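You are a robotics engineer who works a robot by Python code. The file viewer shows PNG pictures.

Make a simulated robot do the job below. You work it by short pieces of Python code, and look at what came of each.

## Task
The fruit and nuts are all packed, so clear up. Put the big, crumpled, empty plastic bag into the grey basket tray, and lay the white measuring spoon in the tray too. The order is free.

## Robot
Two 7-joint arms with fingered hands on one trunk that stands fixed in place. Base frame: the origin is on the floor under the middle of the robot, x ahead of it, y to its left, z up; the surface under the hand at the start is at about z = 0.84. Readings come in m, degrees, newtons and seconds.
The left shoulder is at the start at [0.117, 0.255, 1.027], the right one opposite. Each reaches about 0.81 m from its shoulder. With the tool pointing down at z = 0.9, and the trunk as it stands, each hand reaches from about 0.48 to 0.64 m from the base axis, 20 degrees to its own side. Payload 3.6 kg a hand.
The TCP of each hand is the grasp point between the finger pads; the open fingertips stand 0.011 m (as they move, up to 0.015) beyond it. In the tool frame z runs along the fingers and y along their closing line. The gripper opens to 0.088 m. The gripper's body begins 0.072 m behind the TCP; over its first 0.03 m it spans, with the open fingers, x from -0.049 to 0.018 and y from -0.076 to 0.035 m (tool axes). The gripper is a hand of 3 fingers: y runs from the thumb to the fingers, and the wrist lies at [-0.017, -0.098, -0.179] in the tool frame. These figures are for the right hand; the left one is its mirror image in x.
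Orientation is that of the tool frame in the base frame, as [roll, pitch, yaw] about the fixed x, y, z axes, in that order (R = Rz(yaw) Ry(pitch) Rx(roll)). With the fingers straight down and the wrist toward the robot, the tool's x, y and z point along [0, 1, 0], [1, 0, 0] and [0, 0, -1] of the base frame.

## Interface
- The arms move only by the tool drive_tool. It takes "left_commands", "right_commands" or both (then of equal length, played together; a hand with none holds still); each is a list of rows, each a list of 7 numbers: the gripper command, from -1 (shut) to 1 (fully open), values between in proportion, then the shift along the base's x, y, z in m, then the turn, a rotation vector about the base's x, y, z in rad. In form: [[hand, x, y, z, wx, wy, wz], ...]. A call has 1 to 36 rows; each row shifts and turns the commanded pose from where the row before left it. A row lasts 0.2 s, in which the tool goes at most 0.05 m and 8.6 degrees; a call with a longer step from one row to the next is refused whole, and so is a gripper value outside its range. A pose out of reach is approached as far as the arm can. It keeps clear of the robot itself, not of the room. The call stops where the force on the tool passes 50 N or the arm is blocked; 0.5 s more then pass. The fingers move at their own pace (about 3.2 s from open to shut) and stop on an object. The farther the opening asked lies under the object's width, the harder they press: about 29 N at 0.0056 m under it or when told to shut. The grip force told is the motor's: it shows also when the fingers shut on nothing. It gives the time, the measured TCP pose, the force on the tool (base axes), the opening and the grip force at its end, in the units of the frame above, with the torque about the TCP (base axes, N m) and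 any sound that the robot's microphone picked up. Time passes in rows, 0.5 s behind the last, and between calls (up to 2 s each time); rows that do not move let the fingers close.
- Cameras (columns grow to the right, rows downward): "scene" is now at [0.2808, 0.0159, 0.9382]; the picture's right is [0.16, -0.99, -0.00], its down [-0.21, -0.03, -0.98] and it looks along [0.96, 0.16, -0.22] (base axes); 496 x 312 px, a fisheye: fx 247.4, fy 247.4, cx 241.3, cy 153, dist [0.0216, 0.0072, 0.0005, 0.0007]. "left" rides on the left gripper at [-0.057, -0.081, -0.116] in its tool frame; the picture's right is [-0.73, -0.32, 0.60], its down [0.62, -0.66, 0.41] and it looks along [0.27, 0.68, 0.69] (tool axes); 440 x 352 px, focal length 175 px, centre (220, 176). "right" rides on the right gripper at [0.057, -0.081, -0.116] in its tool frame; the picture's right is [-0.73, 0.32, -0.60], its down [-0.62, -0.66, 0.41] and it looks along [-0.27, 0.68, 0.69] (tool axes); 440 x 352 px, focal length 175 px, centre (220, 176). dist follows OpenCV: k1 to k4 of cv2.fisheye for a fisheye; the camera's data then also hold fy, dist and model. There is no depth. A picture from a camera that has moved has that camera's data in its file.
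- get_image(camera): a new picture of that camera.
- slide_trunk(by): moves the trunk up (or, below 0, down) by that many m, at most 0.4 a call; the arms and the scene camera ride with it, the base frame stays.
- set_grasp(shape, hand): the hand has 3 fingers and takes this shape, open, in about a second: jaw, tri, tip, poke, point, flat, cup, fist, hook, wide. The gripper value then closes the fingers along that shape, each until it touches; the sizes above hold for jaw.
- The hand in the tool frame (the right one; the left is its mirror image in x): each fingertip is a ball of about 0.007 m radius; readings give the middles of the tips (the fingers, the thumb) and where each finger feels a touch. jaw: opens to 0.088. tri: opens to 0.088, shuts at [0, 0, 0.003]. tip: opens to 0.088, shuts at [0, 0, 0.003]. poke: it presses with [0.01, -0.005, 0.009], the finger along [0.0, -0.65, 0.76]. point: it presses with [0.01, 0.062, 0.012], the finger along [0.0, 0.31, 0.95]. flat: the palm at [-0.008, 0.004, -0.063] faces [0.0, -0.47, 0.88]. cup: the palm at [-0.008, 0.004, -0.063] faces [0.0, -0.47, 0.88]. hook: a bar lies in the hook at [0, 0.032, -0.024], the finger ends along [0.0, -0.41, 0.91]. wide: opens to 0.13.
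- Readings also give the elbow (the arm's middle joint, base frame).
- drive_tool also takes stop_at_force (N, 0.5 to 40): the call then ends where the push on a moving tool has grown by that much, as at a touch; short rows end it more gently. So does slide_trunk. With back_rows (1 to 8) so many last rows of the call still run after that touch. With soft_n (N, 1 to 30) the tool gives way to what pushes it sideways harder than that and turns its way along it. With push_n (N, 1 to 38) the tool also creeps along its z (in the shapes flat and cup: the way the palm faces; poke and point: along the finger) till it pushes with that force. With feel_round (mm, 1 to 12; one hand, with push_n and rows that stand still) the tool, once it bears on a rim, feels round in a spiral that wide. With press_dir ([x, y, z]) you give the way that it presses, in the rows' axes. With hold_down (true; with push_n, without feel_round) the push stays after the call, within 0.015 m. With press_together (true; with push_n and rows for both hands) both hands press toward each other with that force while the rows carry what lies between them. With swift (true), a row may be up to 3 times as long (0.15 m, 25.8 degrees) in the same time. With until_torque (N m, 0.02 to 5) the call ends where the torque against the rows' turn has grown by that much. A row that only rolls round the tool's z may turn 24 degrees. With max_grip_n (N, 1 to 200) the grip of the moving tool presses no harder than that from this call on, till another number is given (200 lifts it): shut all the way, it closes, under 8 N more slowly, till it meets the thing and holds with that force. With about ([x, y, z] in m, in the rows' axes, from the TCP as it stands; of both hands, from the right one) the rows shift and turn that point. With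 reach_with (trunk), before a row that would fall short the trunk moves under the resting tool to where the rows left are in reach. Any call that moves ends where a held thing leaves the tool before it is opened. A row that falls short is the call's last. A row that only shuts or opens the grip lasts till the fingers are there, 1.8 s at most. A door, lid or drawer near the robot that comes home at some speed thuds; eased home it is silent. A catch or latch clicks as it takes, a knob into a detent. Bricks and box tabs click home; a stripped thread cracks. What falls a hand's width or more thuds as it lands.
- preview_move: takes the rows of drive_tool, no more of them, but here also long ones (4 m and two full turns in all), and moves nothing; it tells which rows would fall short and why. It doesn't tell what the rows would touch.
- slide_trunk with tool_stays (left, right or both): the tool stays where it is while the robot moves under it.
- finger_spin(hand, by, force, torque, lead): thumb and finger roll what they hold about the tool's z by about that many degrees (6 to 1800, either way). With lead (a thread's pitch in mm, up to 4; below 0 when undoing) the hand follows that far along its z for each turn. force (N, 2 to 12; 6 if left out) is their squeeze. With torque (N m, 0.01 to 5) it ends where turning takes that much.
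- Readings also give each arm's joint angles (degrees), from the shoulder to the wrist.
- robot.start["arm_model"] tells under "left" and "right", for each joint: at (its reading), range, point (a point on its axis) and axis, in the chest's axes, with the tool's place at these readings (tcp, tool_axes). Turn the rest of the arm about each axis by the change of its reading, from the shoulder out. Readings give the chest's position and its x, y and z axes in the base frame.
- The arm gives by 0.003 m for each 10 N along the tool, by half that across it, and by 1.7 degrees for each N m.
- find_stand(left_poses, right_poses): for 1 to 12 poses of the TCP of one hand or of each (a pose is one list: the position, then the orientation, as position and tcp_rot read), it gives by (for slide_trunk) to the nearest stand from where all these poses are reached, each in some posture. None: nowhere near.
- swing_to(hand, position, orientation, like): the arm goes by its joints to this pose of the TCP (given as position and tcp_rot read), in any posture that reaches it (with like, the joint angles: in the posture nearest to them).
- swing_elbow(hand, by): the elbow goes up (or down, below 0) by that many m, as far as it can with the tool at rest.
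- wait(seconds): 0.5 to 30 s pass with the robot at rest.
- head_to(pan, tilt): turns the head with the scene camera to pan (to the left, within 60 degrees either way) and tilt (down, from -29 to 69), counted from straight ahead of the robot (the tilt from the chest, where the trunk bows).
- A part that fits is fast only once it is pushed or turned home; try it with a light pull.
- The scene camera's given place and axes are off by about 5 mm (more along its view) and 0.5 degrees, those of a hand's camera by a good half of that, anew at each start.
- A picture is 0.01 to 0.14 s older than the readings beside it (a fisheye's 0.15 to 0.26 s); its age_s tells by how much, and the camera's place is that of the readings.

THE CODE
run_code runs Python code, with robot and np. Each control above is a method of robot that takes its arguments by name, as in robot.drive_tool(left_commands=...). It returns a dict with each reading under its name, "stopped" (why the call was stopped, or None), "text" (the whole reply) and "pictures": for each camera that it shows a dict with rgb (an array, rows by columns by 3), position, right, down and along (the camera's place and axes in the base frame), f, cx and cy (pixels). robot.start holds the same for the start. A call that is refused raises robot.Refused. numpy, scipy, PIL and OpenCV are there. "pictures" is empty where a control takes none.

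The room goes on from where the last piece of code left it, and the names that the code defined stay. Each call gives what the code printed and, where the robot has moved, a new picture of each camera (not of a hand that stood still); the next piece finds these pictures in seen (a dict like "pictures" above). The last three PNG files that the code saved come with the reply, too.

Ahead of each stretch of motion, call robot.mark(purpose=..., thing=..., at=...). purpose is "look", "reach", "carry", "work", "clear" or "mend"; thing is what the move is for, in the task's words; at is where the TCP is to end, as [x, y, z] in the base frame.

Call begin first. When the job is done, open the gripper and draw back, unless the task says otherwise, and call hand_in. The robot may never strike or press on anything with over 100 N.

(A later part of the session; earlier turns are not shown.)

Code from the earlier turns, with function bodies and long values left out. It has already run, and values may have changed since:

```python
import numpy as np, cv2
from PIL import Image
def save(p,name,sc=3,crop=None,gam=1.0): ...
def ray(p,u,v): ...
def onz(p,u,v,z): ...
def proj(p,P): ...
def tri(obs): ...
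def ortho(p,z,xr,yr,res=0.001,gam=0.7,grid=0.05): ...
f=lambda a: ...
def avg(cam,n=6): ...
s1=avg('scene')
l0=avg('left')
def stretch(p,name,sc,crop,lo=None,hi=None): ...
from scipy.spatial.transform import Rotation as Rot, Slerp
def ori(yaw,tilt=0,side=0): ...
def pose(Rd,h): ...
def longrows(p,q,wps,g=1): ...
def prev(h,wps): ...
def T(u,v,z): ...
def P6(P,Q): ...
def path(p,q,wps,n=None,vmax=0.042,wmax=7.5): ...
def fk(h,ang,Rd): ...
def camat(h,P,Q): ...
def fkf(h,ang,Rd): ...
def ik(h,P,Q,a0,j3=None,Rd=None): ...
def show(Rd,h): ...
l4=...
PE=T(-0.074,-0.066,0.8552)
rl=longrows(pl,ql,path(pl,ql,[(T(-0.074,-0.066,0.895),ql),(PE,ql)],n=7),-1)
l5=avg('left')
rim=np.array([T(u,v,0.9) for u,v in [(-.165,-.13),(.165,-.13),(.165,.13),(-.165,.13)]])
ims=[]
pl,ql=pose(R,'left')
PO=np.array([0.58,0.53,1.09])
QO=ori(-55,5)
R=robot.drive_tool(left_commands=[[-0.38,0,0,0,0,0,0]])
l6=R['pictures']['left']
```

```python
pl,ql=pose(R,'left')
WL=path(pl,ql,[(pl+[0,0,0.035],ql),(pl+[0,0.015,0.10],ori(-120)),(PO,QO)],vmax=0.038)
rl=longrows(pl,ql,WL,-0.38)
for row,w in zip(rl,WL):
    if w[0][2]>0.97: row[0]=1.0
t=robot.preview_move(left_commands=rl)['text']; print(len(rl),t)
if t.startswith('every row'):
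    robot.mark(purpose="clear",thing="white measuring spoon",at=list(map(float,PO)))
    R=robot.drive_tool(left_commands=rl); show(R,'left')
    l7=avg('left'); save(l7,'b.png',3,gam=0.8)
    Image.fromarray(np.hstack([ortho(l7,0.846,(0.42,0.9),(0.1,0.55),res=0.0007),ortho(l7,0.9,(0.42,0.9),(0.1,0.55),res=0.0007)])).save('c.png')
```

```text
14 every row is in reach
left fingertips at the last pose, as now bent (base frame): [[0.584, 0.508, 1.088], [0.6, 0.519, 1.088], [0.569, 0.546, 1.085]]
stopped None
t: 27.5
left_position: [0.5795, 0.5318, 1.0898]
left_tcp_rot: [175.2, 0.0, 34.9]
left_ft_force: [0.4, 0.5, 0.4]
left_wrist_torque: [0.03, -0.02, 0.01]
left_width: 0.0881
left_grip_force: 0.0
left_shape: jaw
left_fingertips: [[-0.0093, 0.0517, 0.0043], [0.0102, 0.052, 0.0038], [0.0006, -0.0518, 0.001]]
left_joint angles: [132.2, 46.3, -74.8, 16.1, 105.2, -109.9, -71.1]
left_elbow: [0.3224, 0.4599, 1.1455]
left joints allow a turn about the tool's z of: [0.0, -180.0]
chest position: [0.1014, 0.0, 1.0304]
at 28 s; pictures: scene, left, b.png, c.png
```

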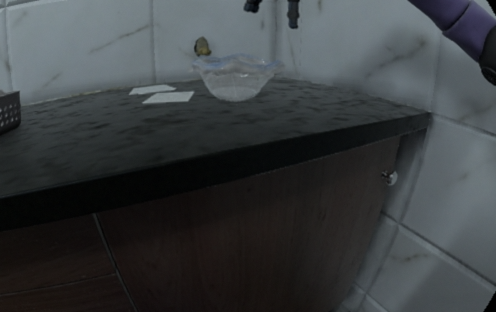

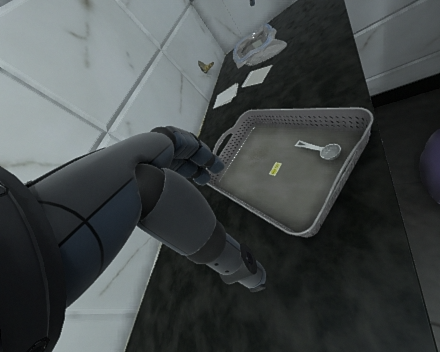

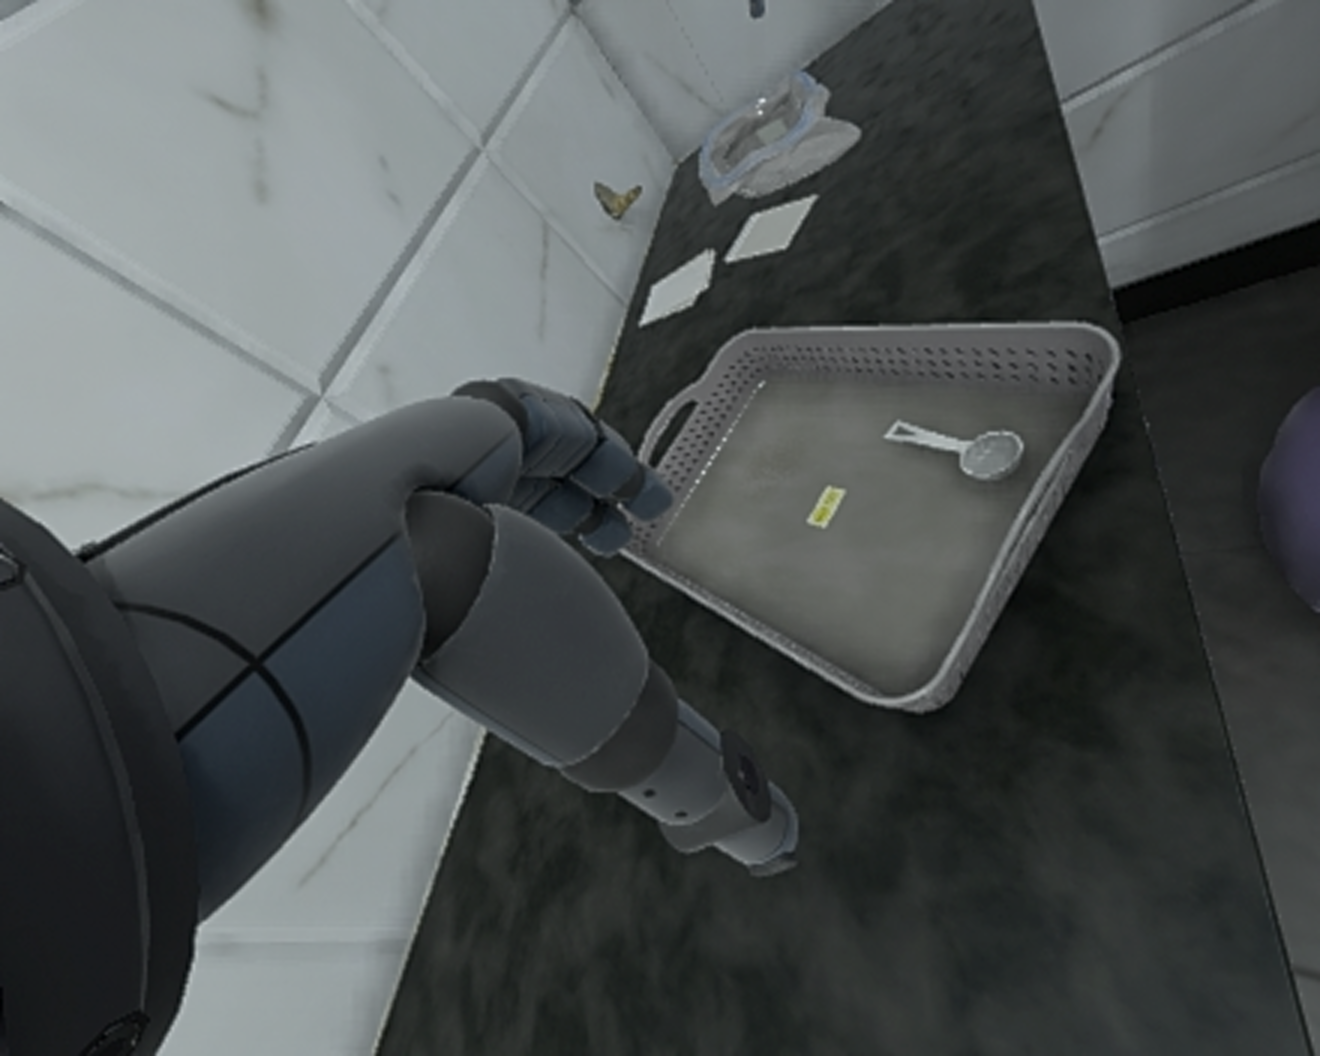

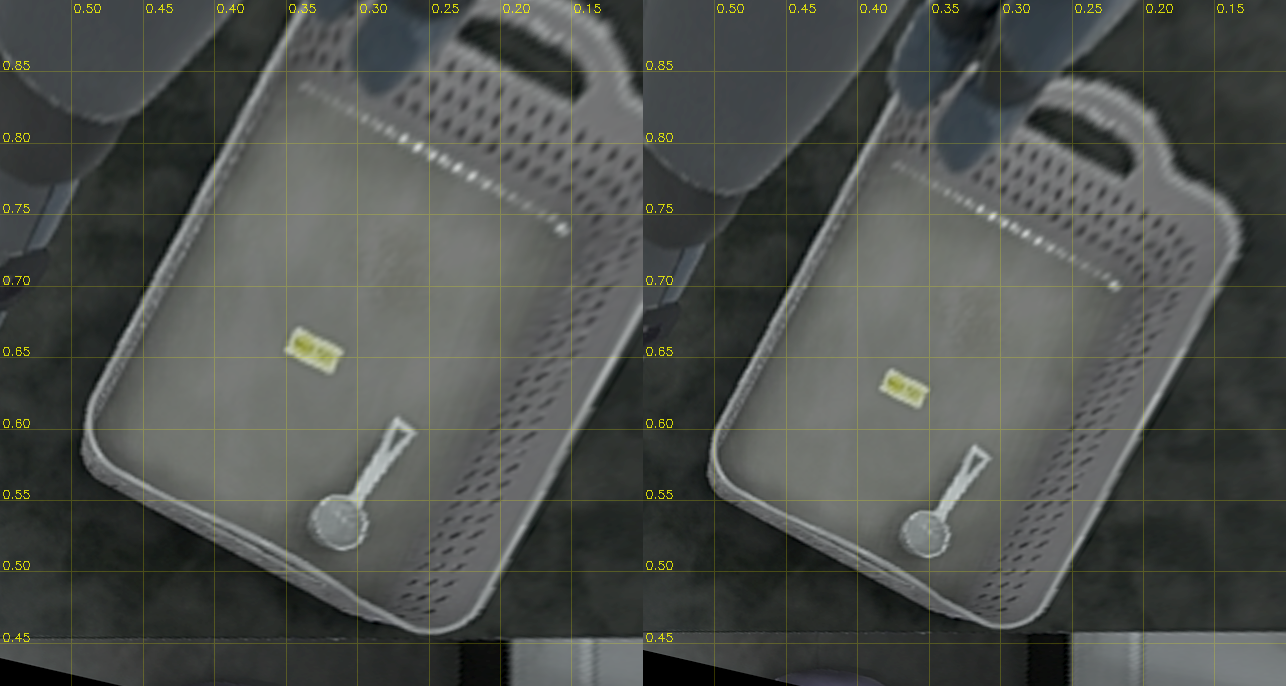

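```python
r2=avg('right',10); s6=avg('scene',10)
crest_s=np.array([(193,62),(205,63.5),(218,64),(228,60.5),(236,58.5),(244,61.5),(252,64),(262,65),(270,63.5),(278,60.5)])
low_s=np.array([(195,68),(205,73),(218,75),(228,73),(236,72.5),(244,74),(252,75),(262,75),(272,76)])
def match(px,curve):
    zs=np.arange(0.86,0.93,0.0005); Ps=np.array([onz(r2,*px,z) for z in zs]); uv=proj(s1,Ps)
    i=np.argmin(np.abs(uv[:,1]-np.interp(uv[:,0],curve[:,0],curve[:,1]))); return Ps[i],uv[i]
CR=[];LO=[]
for px in [(121,184),(133,198),(141,210),(148,228),(157,241),(168,247),(178,252),(184,255)]:
    P,uv=match(px,crest_s); CR.append(P); print('crest',px,P.round(4),uv.round(1))
for px in [(107,198),(115,210),(126,222),(135,241),(150,256),(161,274),(172,273)]:
    P,uv=match(px,low_s); LO.append(P); print('cuff edge',px,P.round(4),uv.round(1))
crop=(222,12,298,78); k=14
im=stretch(l7,'a.png',k,crop)
for pts,col in [(CR,(255,0,0)),(LO,(0,255,0))]:
    for uv in proj(l7,np.array(pts)): cv2.circle(im,tuple(((uv-crop[:2]+.5)*k).astype(int)),4,col,-1)
Image.fromarray(im).save('a.png')
Image.fromarray(np.hstack([ortho(l7,0.902,(0.6,0.95),(-0.47,-0.12),res=0.0005),ortho(r2,0.902,(0.6,0.95),(-0.47,-0.12),res=0.0005)])).save('b.png')
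stretch(s6,'c.png',12,(180,45,295,108),lo=60,hi=150);
```

```text
crest (121, 184) [ 0.6963 -0.2141  0.9015] [213.5  63.8]
crest (133, 198) [ 0.6918 -0.2396  0.9065] [227.3  60.7]
crest (141, 210) [ 0.687  -0.2583  0.909 ] [237.6  59.2]
crest (148, 228) [ 0.6843 -0.2799  0.902 ] [248.5  62.8]
crest (157, 241) [ 0.6852 -0.2984  0.8985] [256.6  64.5]
crest (168, 247) [ 0.6925 -0.3127  0.8975] [260.9  64.8]
crest (178, 252) [ 0.6986 -0.326   0.898 ] [264.8  64.4]
crest (184, 255) [ 0.7023 -0.3342  0.8985] [267.1  64. ]
cuff edge (107, 198) [ 0.6843 -0.2169  0.8815] [217.6  75. ]
cuff edge (115, 210) [ 0.6799 -0.2366  0.8845] [228.6  73. ]
cuff edge (126, 222) [ 0.6813 -0.2562  0.884 ] [238.   72.7]
cuff edge (135, 241) [ 0.6778 -0.2809  0.8795] [250.5  74.8]
cuff edge (150, 256) [ 0.6813 -0.3062  0.878 ] [261.  75.]
cuff edge (161, 274) [ 0.6792 -0.331   0.8755] [272.   76.1]
cuff edge (172, 273) [ 0.6919 -0.3409  0.8745] [272.4  75.9]
at 28 s; pictures: a.png, b.png, c.png
```

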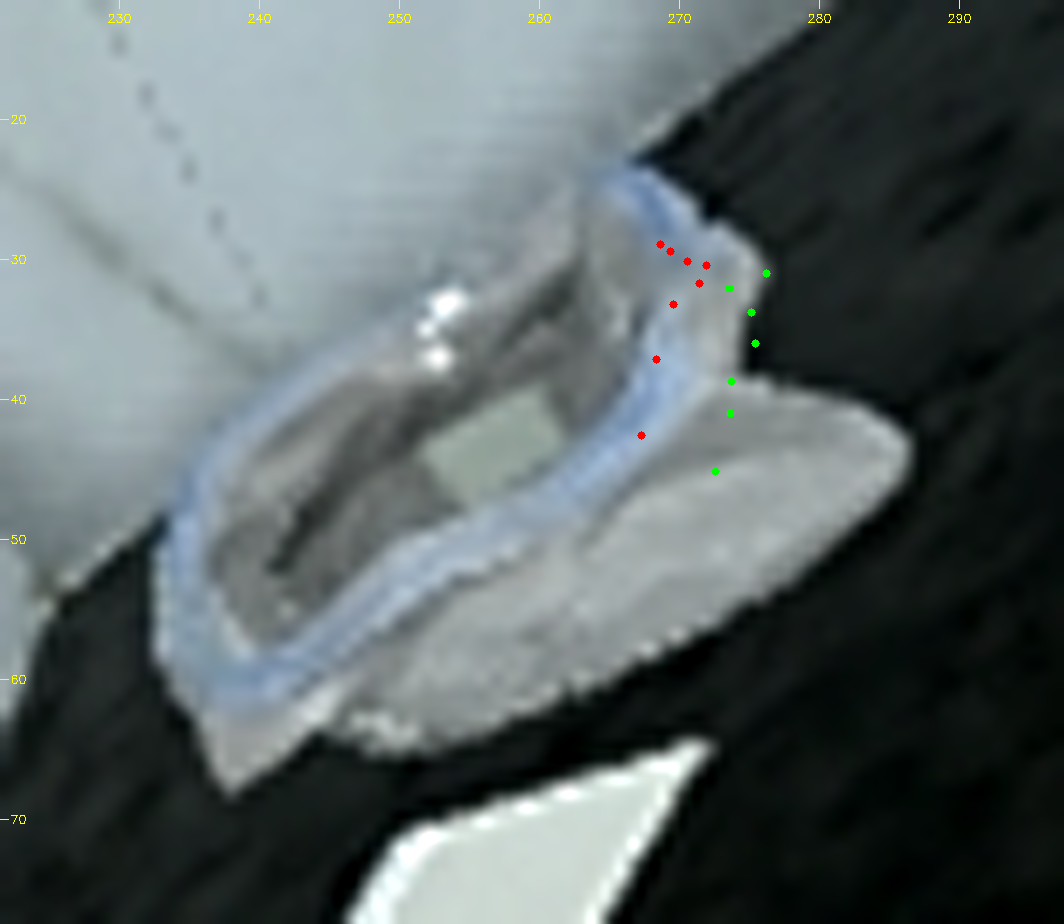

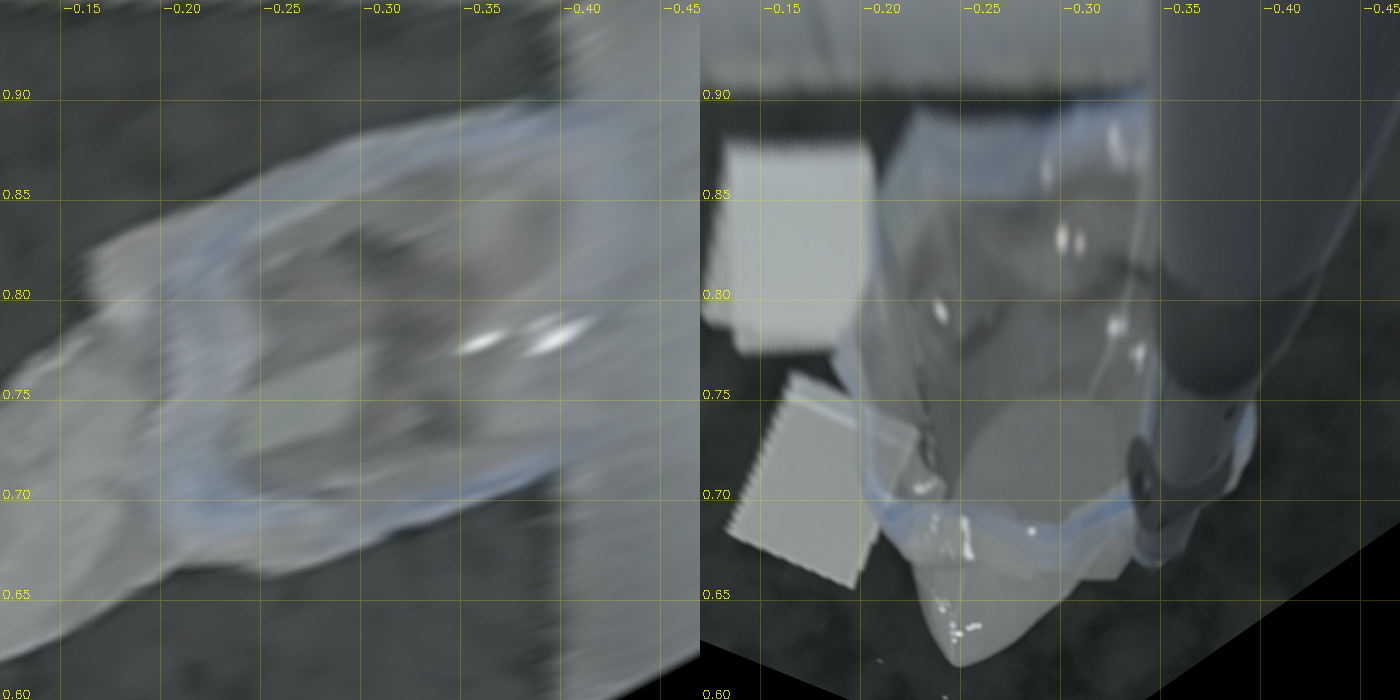

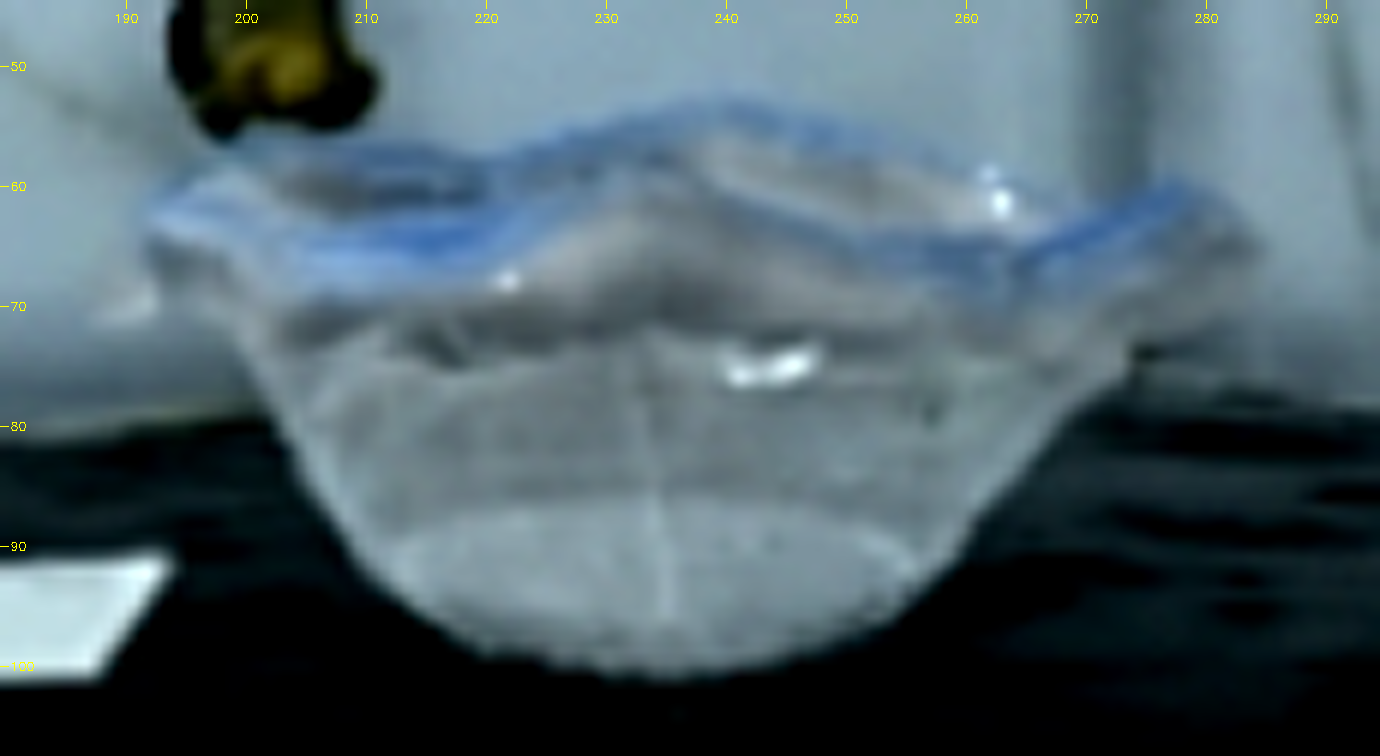

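```python
BC=np.array([0.769,-0.295])
def placed(PG,delta,u,v,z):
    d=Rot.from_euler('z',delta,degrees=True).apply([*(PG[:2]-BC),0]); return T(u,v,z)+d
pr,qr=pose(R,'right'); print(pr,R['right_elbow'])
for PG,yaw,tilt,delta in [([0.703,-0.328,0.88],36,22,6),([0.703,-0.328,0.88],42,22,6),([0.706,-0.333,0.88],42,20,6),([0.706,-0.333,0.88],42,24,4),([0.70,-0.32,0.88],42,24,8)]:
    PG=np.array(PG); QG=ori(yaw,tilt); QP=ori(yaw+delta,tilt); PP=placed(PG,delta,0.008,-0.002,0.882)
    wps=[(PG-0.06*QG.apply([0,0,1]),QG),(PG,QG),(PG+[-0.01,0.01,0.07],QG),([0.66,-0.15,0.985],QG),([0.63,0.05,0.985],QP),(PP+[0,-0.1,0.1],QP),(PP+[0,0,0.09],QP),(PP+[0,0,0.04],QP),(PP,QP)]
    print(PG,yaw,tilt,delta,PP.round(3),robot.preview_move(right_commands=longrows(pr,qr,wps,0.3))['text'].split('\n')[0])
    print('  min elbow y',[round(min(fkf('right',ik('right',np.array(P),Q,R['right_joint angles'],j3)[0],R)[0][3][1] for j3 in (-40,-60,-90)),3) for P,Q in wps[:3]], ik('right',PP,QP,[92,-23,-75,60,26,-54,50],-90)[0].round(0))
```

```text
[ 0.6649 -0.3141  1.0011] [0.3042, -0.5004, 0.9759]
[ 0.703 -0.328  0.88 ] 36 22 6 [0.603 0.281 0.882] every row is in reach
  min elbow y [np.float64(-0.517), np.float64(-0.505), np.float64(-0.508)] [102. -23. -90.  52.  45. -43.  52.]
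[ 0.703 -0.328  0.88 ] 42 22 6 [0.603 0.281 0.882] every row is in reach
  min elbow y [np.float64(-0.511), np.float64(-0.499), np.float64(-0.503)] [102. -21. -90.  51.  53. -38.  42.]
[ 0.706 -0.333  0.88 ] 42 20 6 [0.606 0.276 0.882] every row is in reach
  min elbow y [np.float64(-0.506), np.float64(-0.495), np.float64(-0.498)] [103. -22. -90.  49.  57. -39.  38.]
[ 0.706 -0.333  0.88 ] 42 24 4 [0.605 0.278 0.882] every row is in reach
  min elbow y [np.float64(-0.513), np.float64(-0.5), np.float64(-0.504)] [102. -20. -90.  54.  46. -39.  49.]
[ 0.7  -0.32  0.88] 42 24 8 [0.6   0.286 0.882] every row is in reach
  min elbow y [np.float64(-0.516), np.float64(-0.502), np.float64(-0.506)] [102. -21. -90.  52.  51. -36.  42.]
at 28 s; pictures: scene
```

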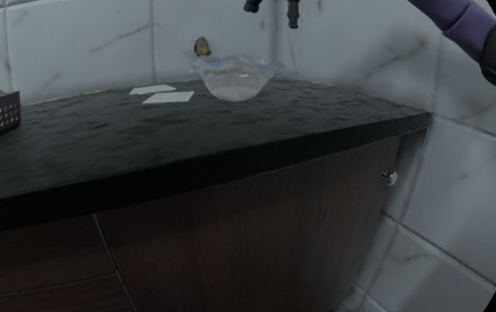

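```python
PG=np.array([0.709,-0.338,0.881]); QG=ori(36,22); PA=PG-0.045*QG.apply([0,0,1])
pr,qr=pose(R,'right')
rr=longrows(pr,qr,path(pr,qr,[(PA,QG)],n=5),0.42)
robot.mark(purpose="reach",thing="big crumpled plastic bag",at=list(map(float,PG)))
R=robot.drive_tool(right_commands=rr); show(R,'right')
r3=avg('right'); s7=avg('scene'); l8=avg('left')
def overlay(p,name,k,crop,sets,**kw):
    im=stretch(p,name,k,crop,**kw)
    for pts,col in sets:
        for uv in proj(p,np.array(pts)): cv2.circle(im,tuple(((uv-crop[:2]+.5)*k).astype(int)),4,col,-1)
    Image.fromarray(im).save(name)
tips=PG+QG.apply(R['right_fingertips'])
sets=[(CR,(255,0,0)),(LO,(0,255,0)),(tips,(0,255,255))]
overlay(r3,'a.png',5,(40,90,320,330),sets); overlay(s7,'b.png',8,(180,0,340,110),sets); overlay(l8,'c.png',12,(222,0,310,78),sets)
```

```text
stopped None
t: 29.0
right_position: [0.694, -0.3485, 0.9223]
right_tcp_rot: [158.3, -0.2, 126.0]
right_ft_force: [0.3, 0.3, 0.4]
right_wrist_torque: [0.03, 0.03, 0.01]
right_width: 0.062
right_grip_force: 0.1
right_shape: jaw
right_fingertips: [[0.0101, 0.0374, 0.0048], [-0.0105, 0.0376, 0.0044], [0.0001, -0.0394, 0.0029]]
right_joint angles: [74.9, 52.1, -35.5, 79.3, 87.5, -59.8, -24.3]
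right_elbow: [0.3076, -0.4846, 0.9451]
right joints allow a turn about the tool's z of: [180.0, -60.0]
chest position: [0.1015, -0.0001, 1.0304]
at 29 s; pictures: scene, right, a.png, b.png, c.png
```

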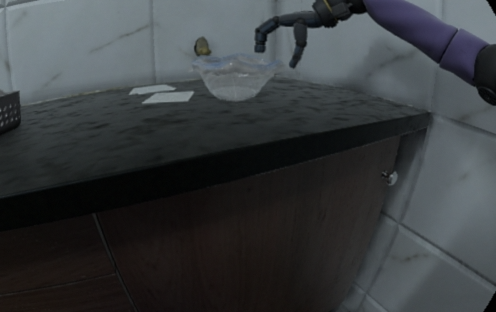

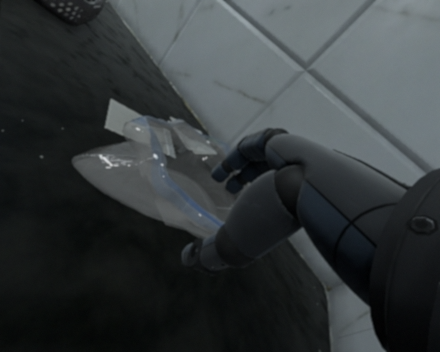

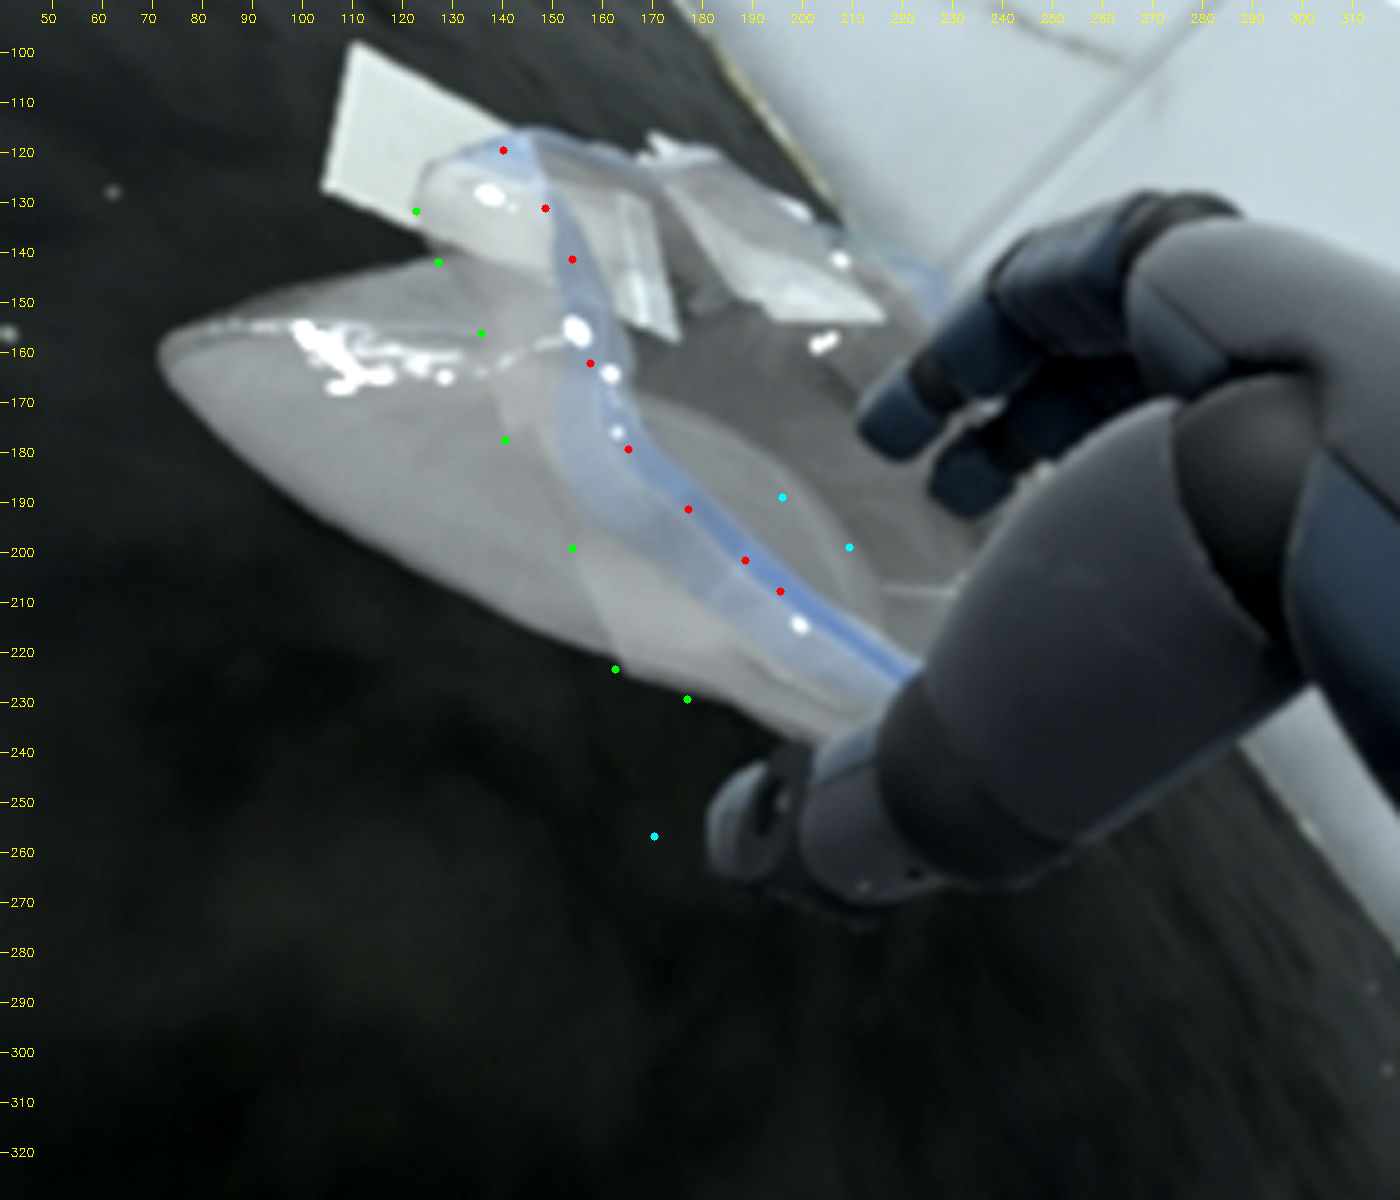

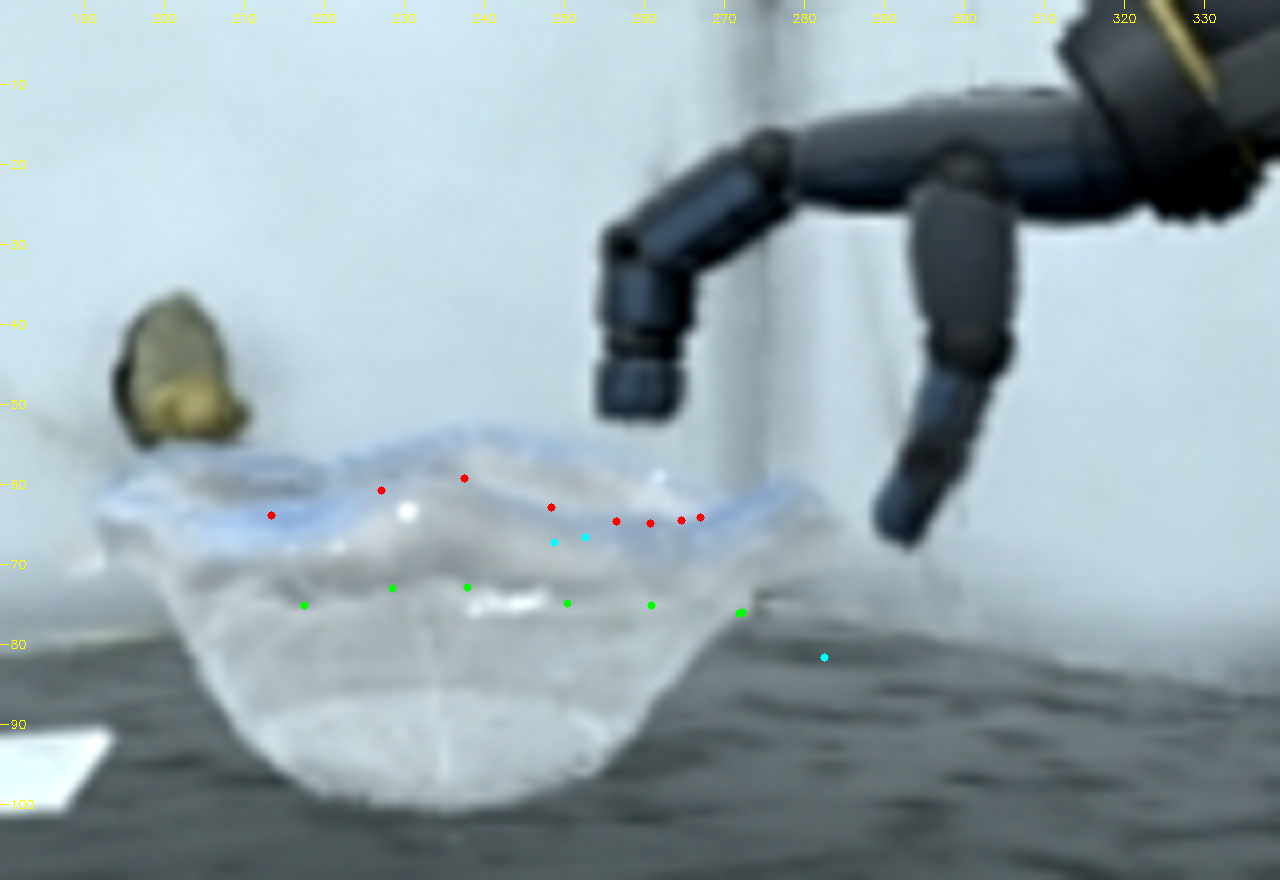

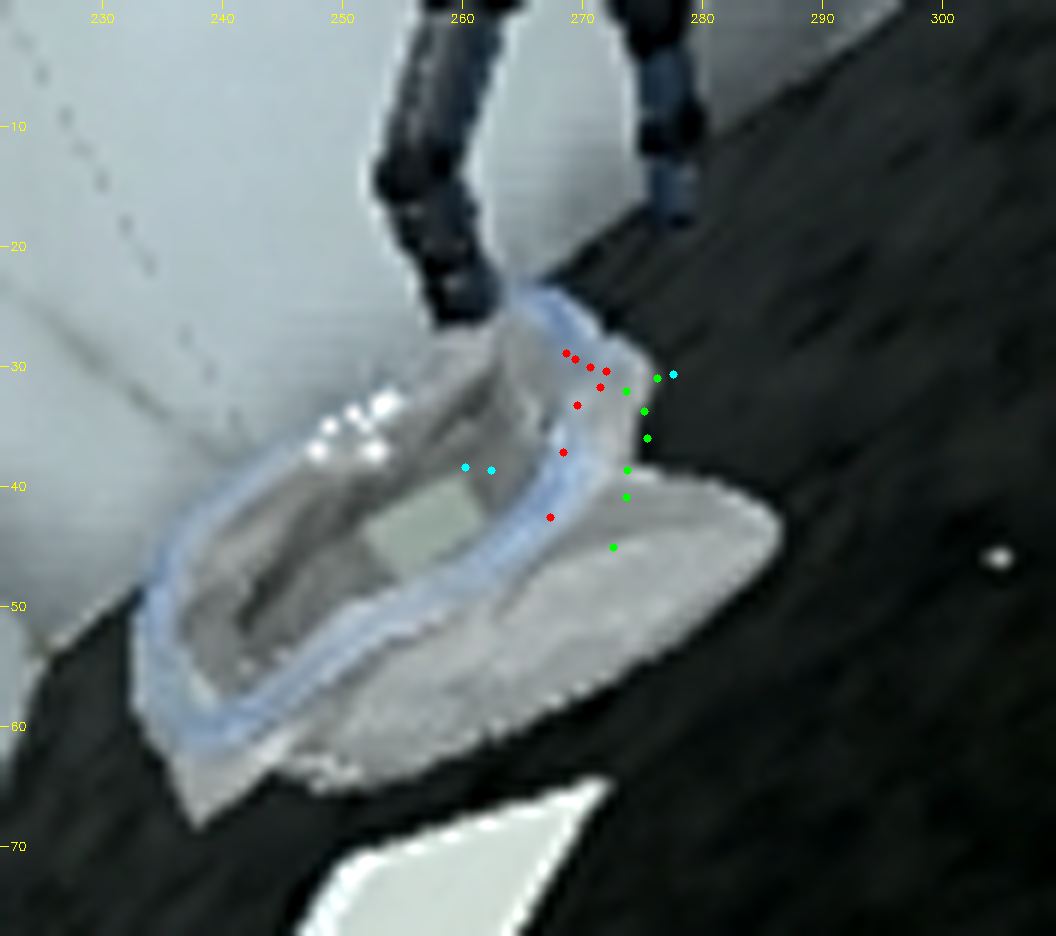

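```python
pr,qr=pose(R,'right'); PG=np.array([0.710,-0.337,0.8795])
rr=longrows(pr,qr,path(pr,qr,[(PG,QG)],n=5),0.42)
robot.mark(purpose="reach",thing="big crumpled plastic bag",at=list(map(float,PG)))
R=robot.drive_tool(right_commands=rr,stop_at_force=3.5); print(R['stopped'],R['right_position'],R['right_ft_force'],R.get('right_touch'))
if R['stopped'] is None:
    R=robot.drive_tool(right_commands=[[-1,0,0,0,0,0,0]]*2,max_grip_n=14); show(R,'right')
r4=avg('right'); s8=avg('scene'); l9=avg('left')
sets=[(CR,(255,0,0)),(LO,(0,255,0)),([[0.647,-0.232,0.842]],(0,255,255))]
overlay(r4,'a.png',4,(40,50,320,310),sets); overlay(s8,'b.png',8,(180,0,340,110),sets); overlay(l9,'c.png',12,(222,0,310,78),sets)
```

```text
None [0.712, -0.3379, 0.8793] [-0.6, 0.0, -0.1] None
stopped None
t: 34.8
right_position: [0.7119, -0.3379, 0.8796]
right_tcp_rot: [157.7, 0.1, 125.8]
right_ft_force: [0.0, 0.0, 0.2]
right_mean force: [0.06, 0.21, 0.05]
right_wrist_torque: [-0.04, 0.0, 0.01]
right_width: 0.0001
right_grip_force: 14.2
right_shape: jaw
right_fingertips: [[0.0104, 0.0033, 0.0052], [-0.0102, 0.0038, 0.0049], [0.0006, -0.0105, 0.0039]]
right_joint angles: [71.7, 48.4, -36.1, 75.9, 86.0, -55.1, -27.7]
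right_elbow: [0.3152, -0.4754, 0.9275]
right joints allow a turn about the tool's z of: [170.0, -50.0]
chest position: [0.1016, -0.0001, 1.0304]
at 35 s; pictures: scene, right, a.png, b.png, c.png
```

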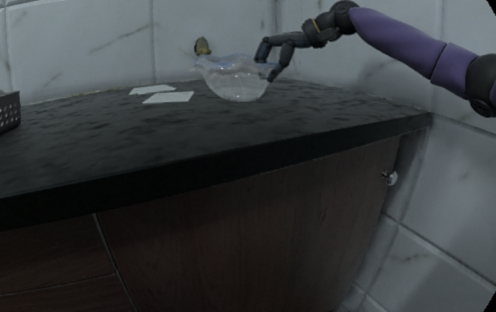

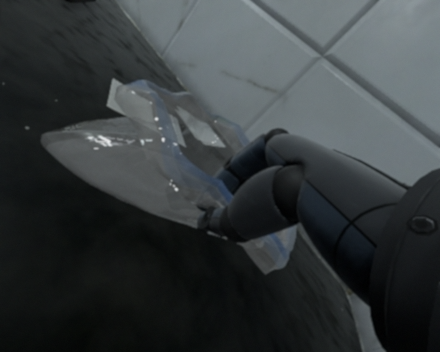

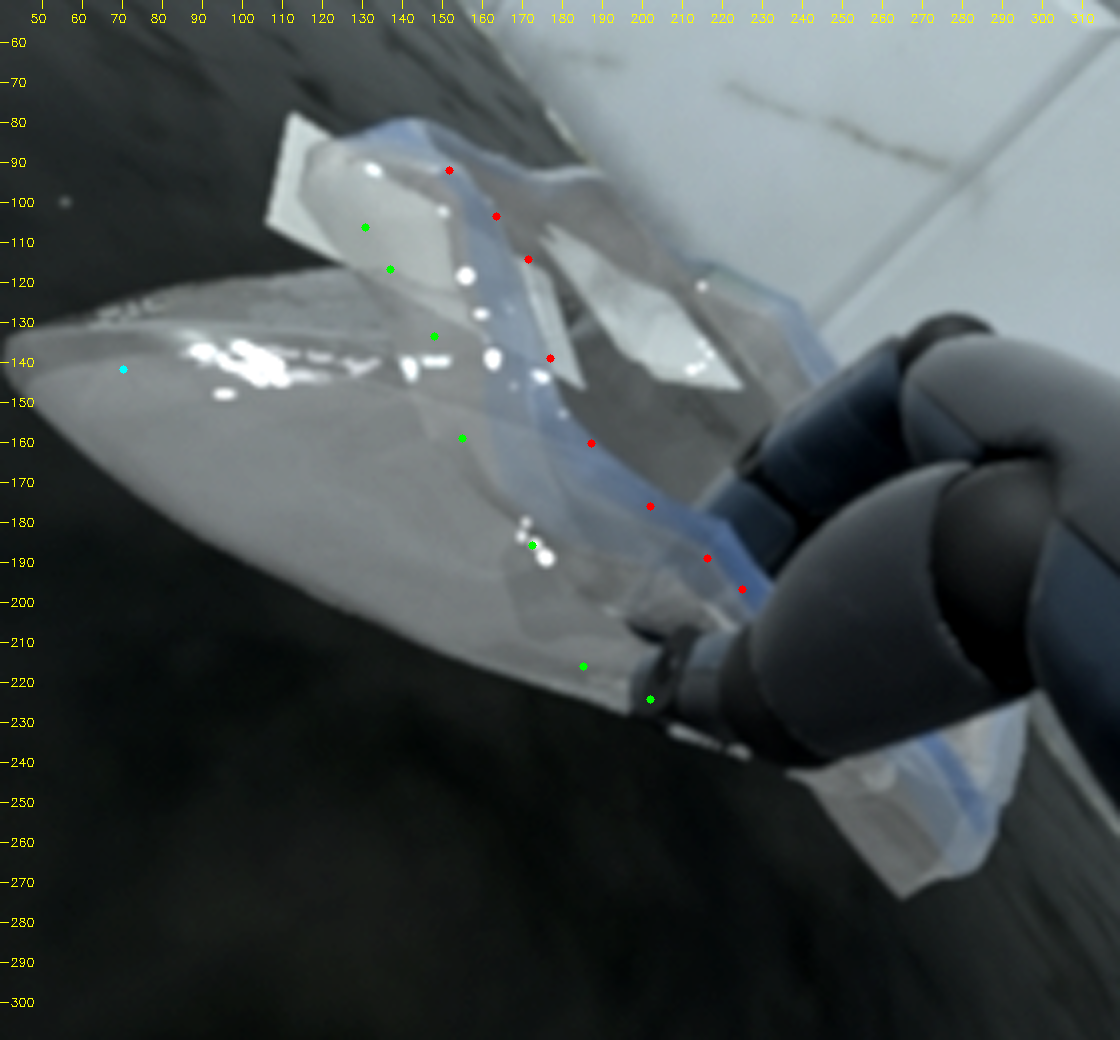

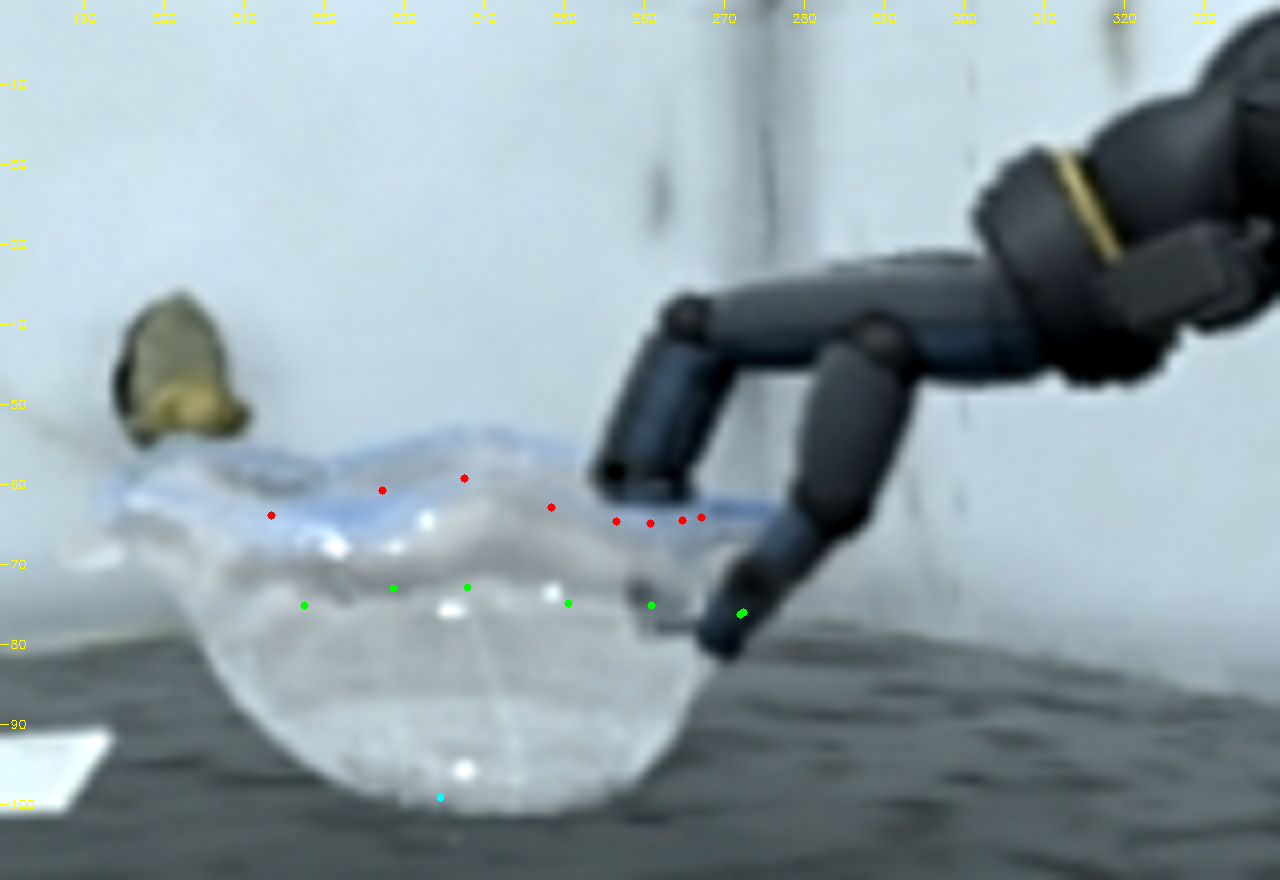

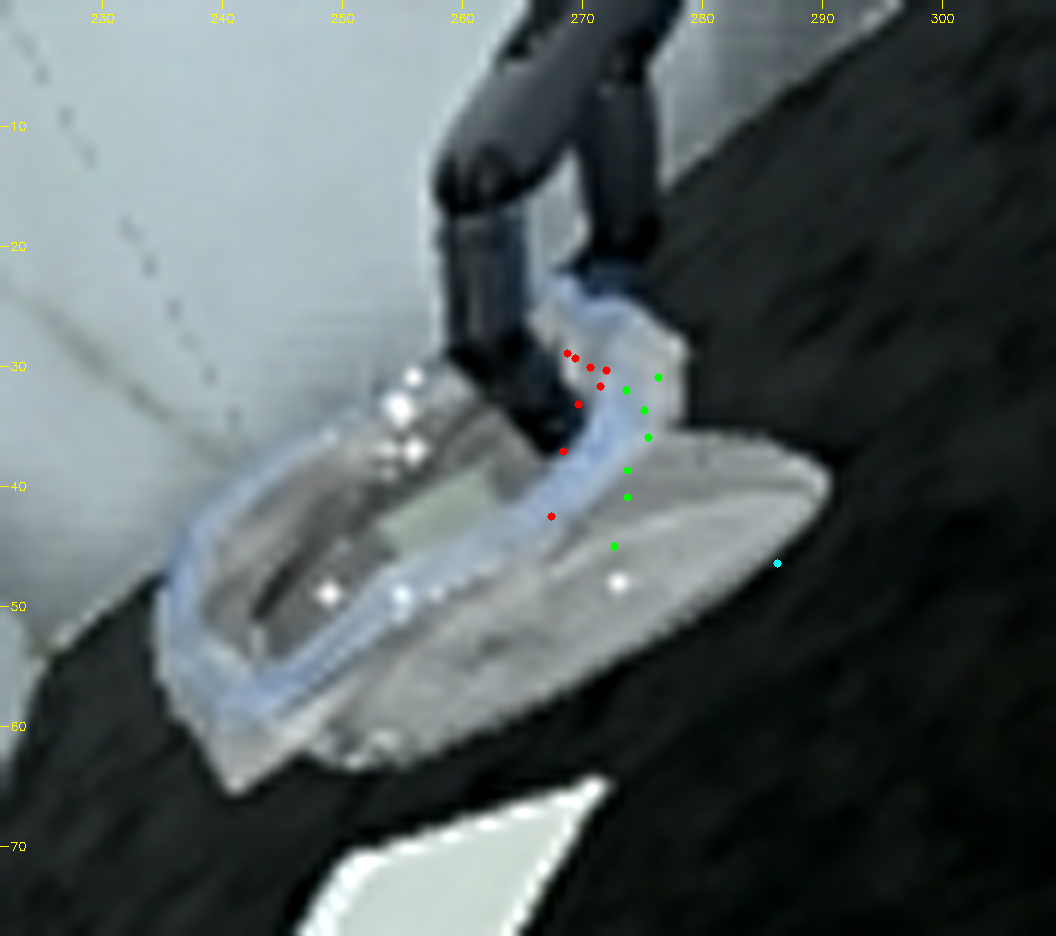

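```python
pr,qr=pose(R,'right'); PL=np.array([0.70,-0.325,1.0])
rr=longrows(pr,qr,path(pr,qr,[(pr+[0,0,0.04],qr),(PL,qr)],n=8),-1)
robot.mark(purpose="carry",thing="big crumpled plastic bag",at=[0.61,0.275,0.885])
R=robot.drive_tool(right_commands=rr); show(R,'right')
r5=avg('right'); s9=avg('scene'); l10=avg('left')
save(r5,'a.png',3,gam=0.8); stretch(s9,'b.png',8,(170,0,330,120)); stretch(l10,'c.png',10,(200,0,310,90));
```

```text
stopped None
t: 37.1
right_position: [0.7007, -0.3263, 0.999]
right_tcp_rot: [157.9, 0.0, 126.0]
right_ft_force: [-0.3, -0.1, 0.8]
right_wrist_torque: [0.02, 0.0, 0.0]
right_width: 0.0001
right_grip_force: 14.2
right_shape: jaw
right_fingertips: [[0.0104, 0.0033, 0.0052], [-0.0102, 0.0038, 0.0049], [0.0006, -0.0105, 0.0039]]
right_joint angles: [86.6, 48.7, -37.7, 78.1, 84.7, -66.7, -17.4]
right_elbow: [0.333, -0.4749, 0.9839]
right joints allow a turn about the tool's z of: [160.0, -50.0]
chest position: [0.1018, 0.0, 1.03]
at 37 s; pictures: scene, right, a.png, b.png, c.png
```

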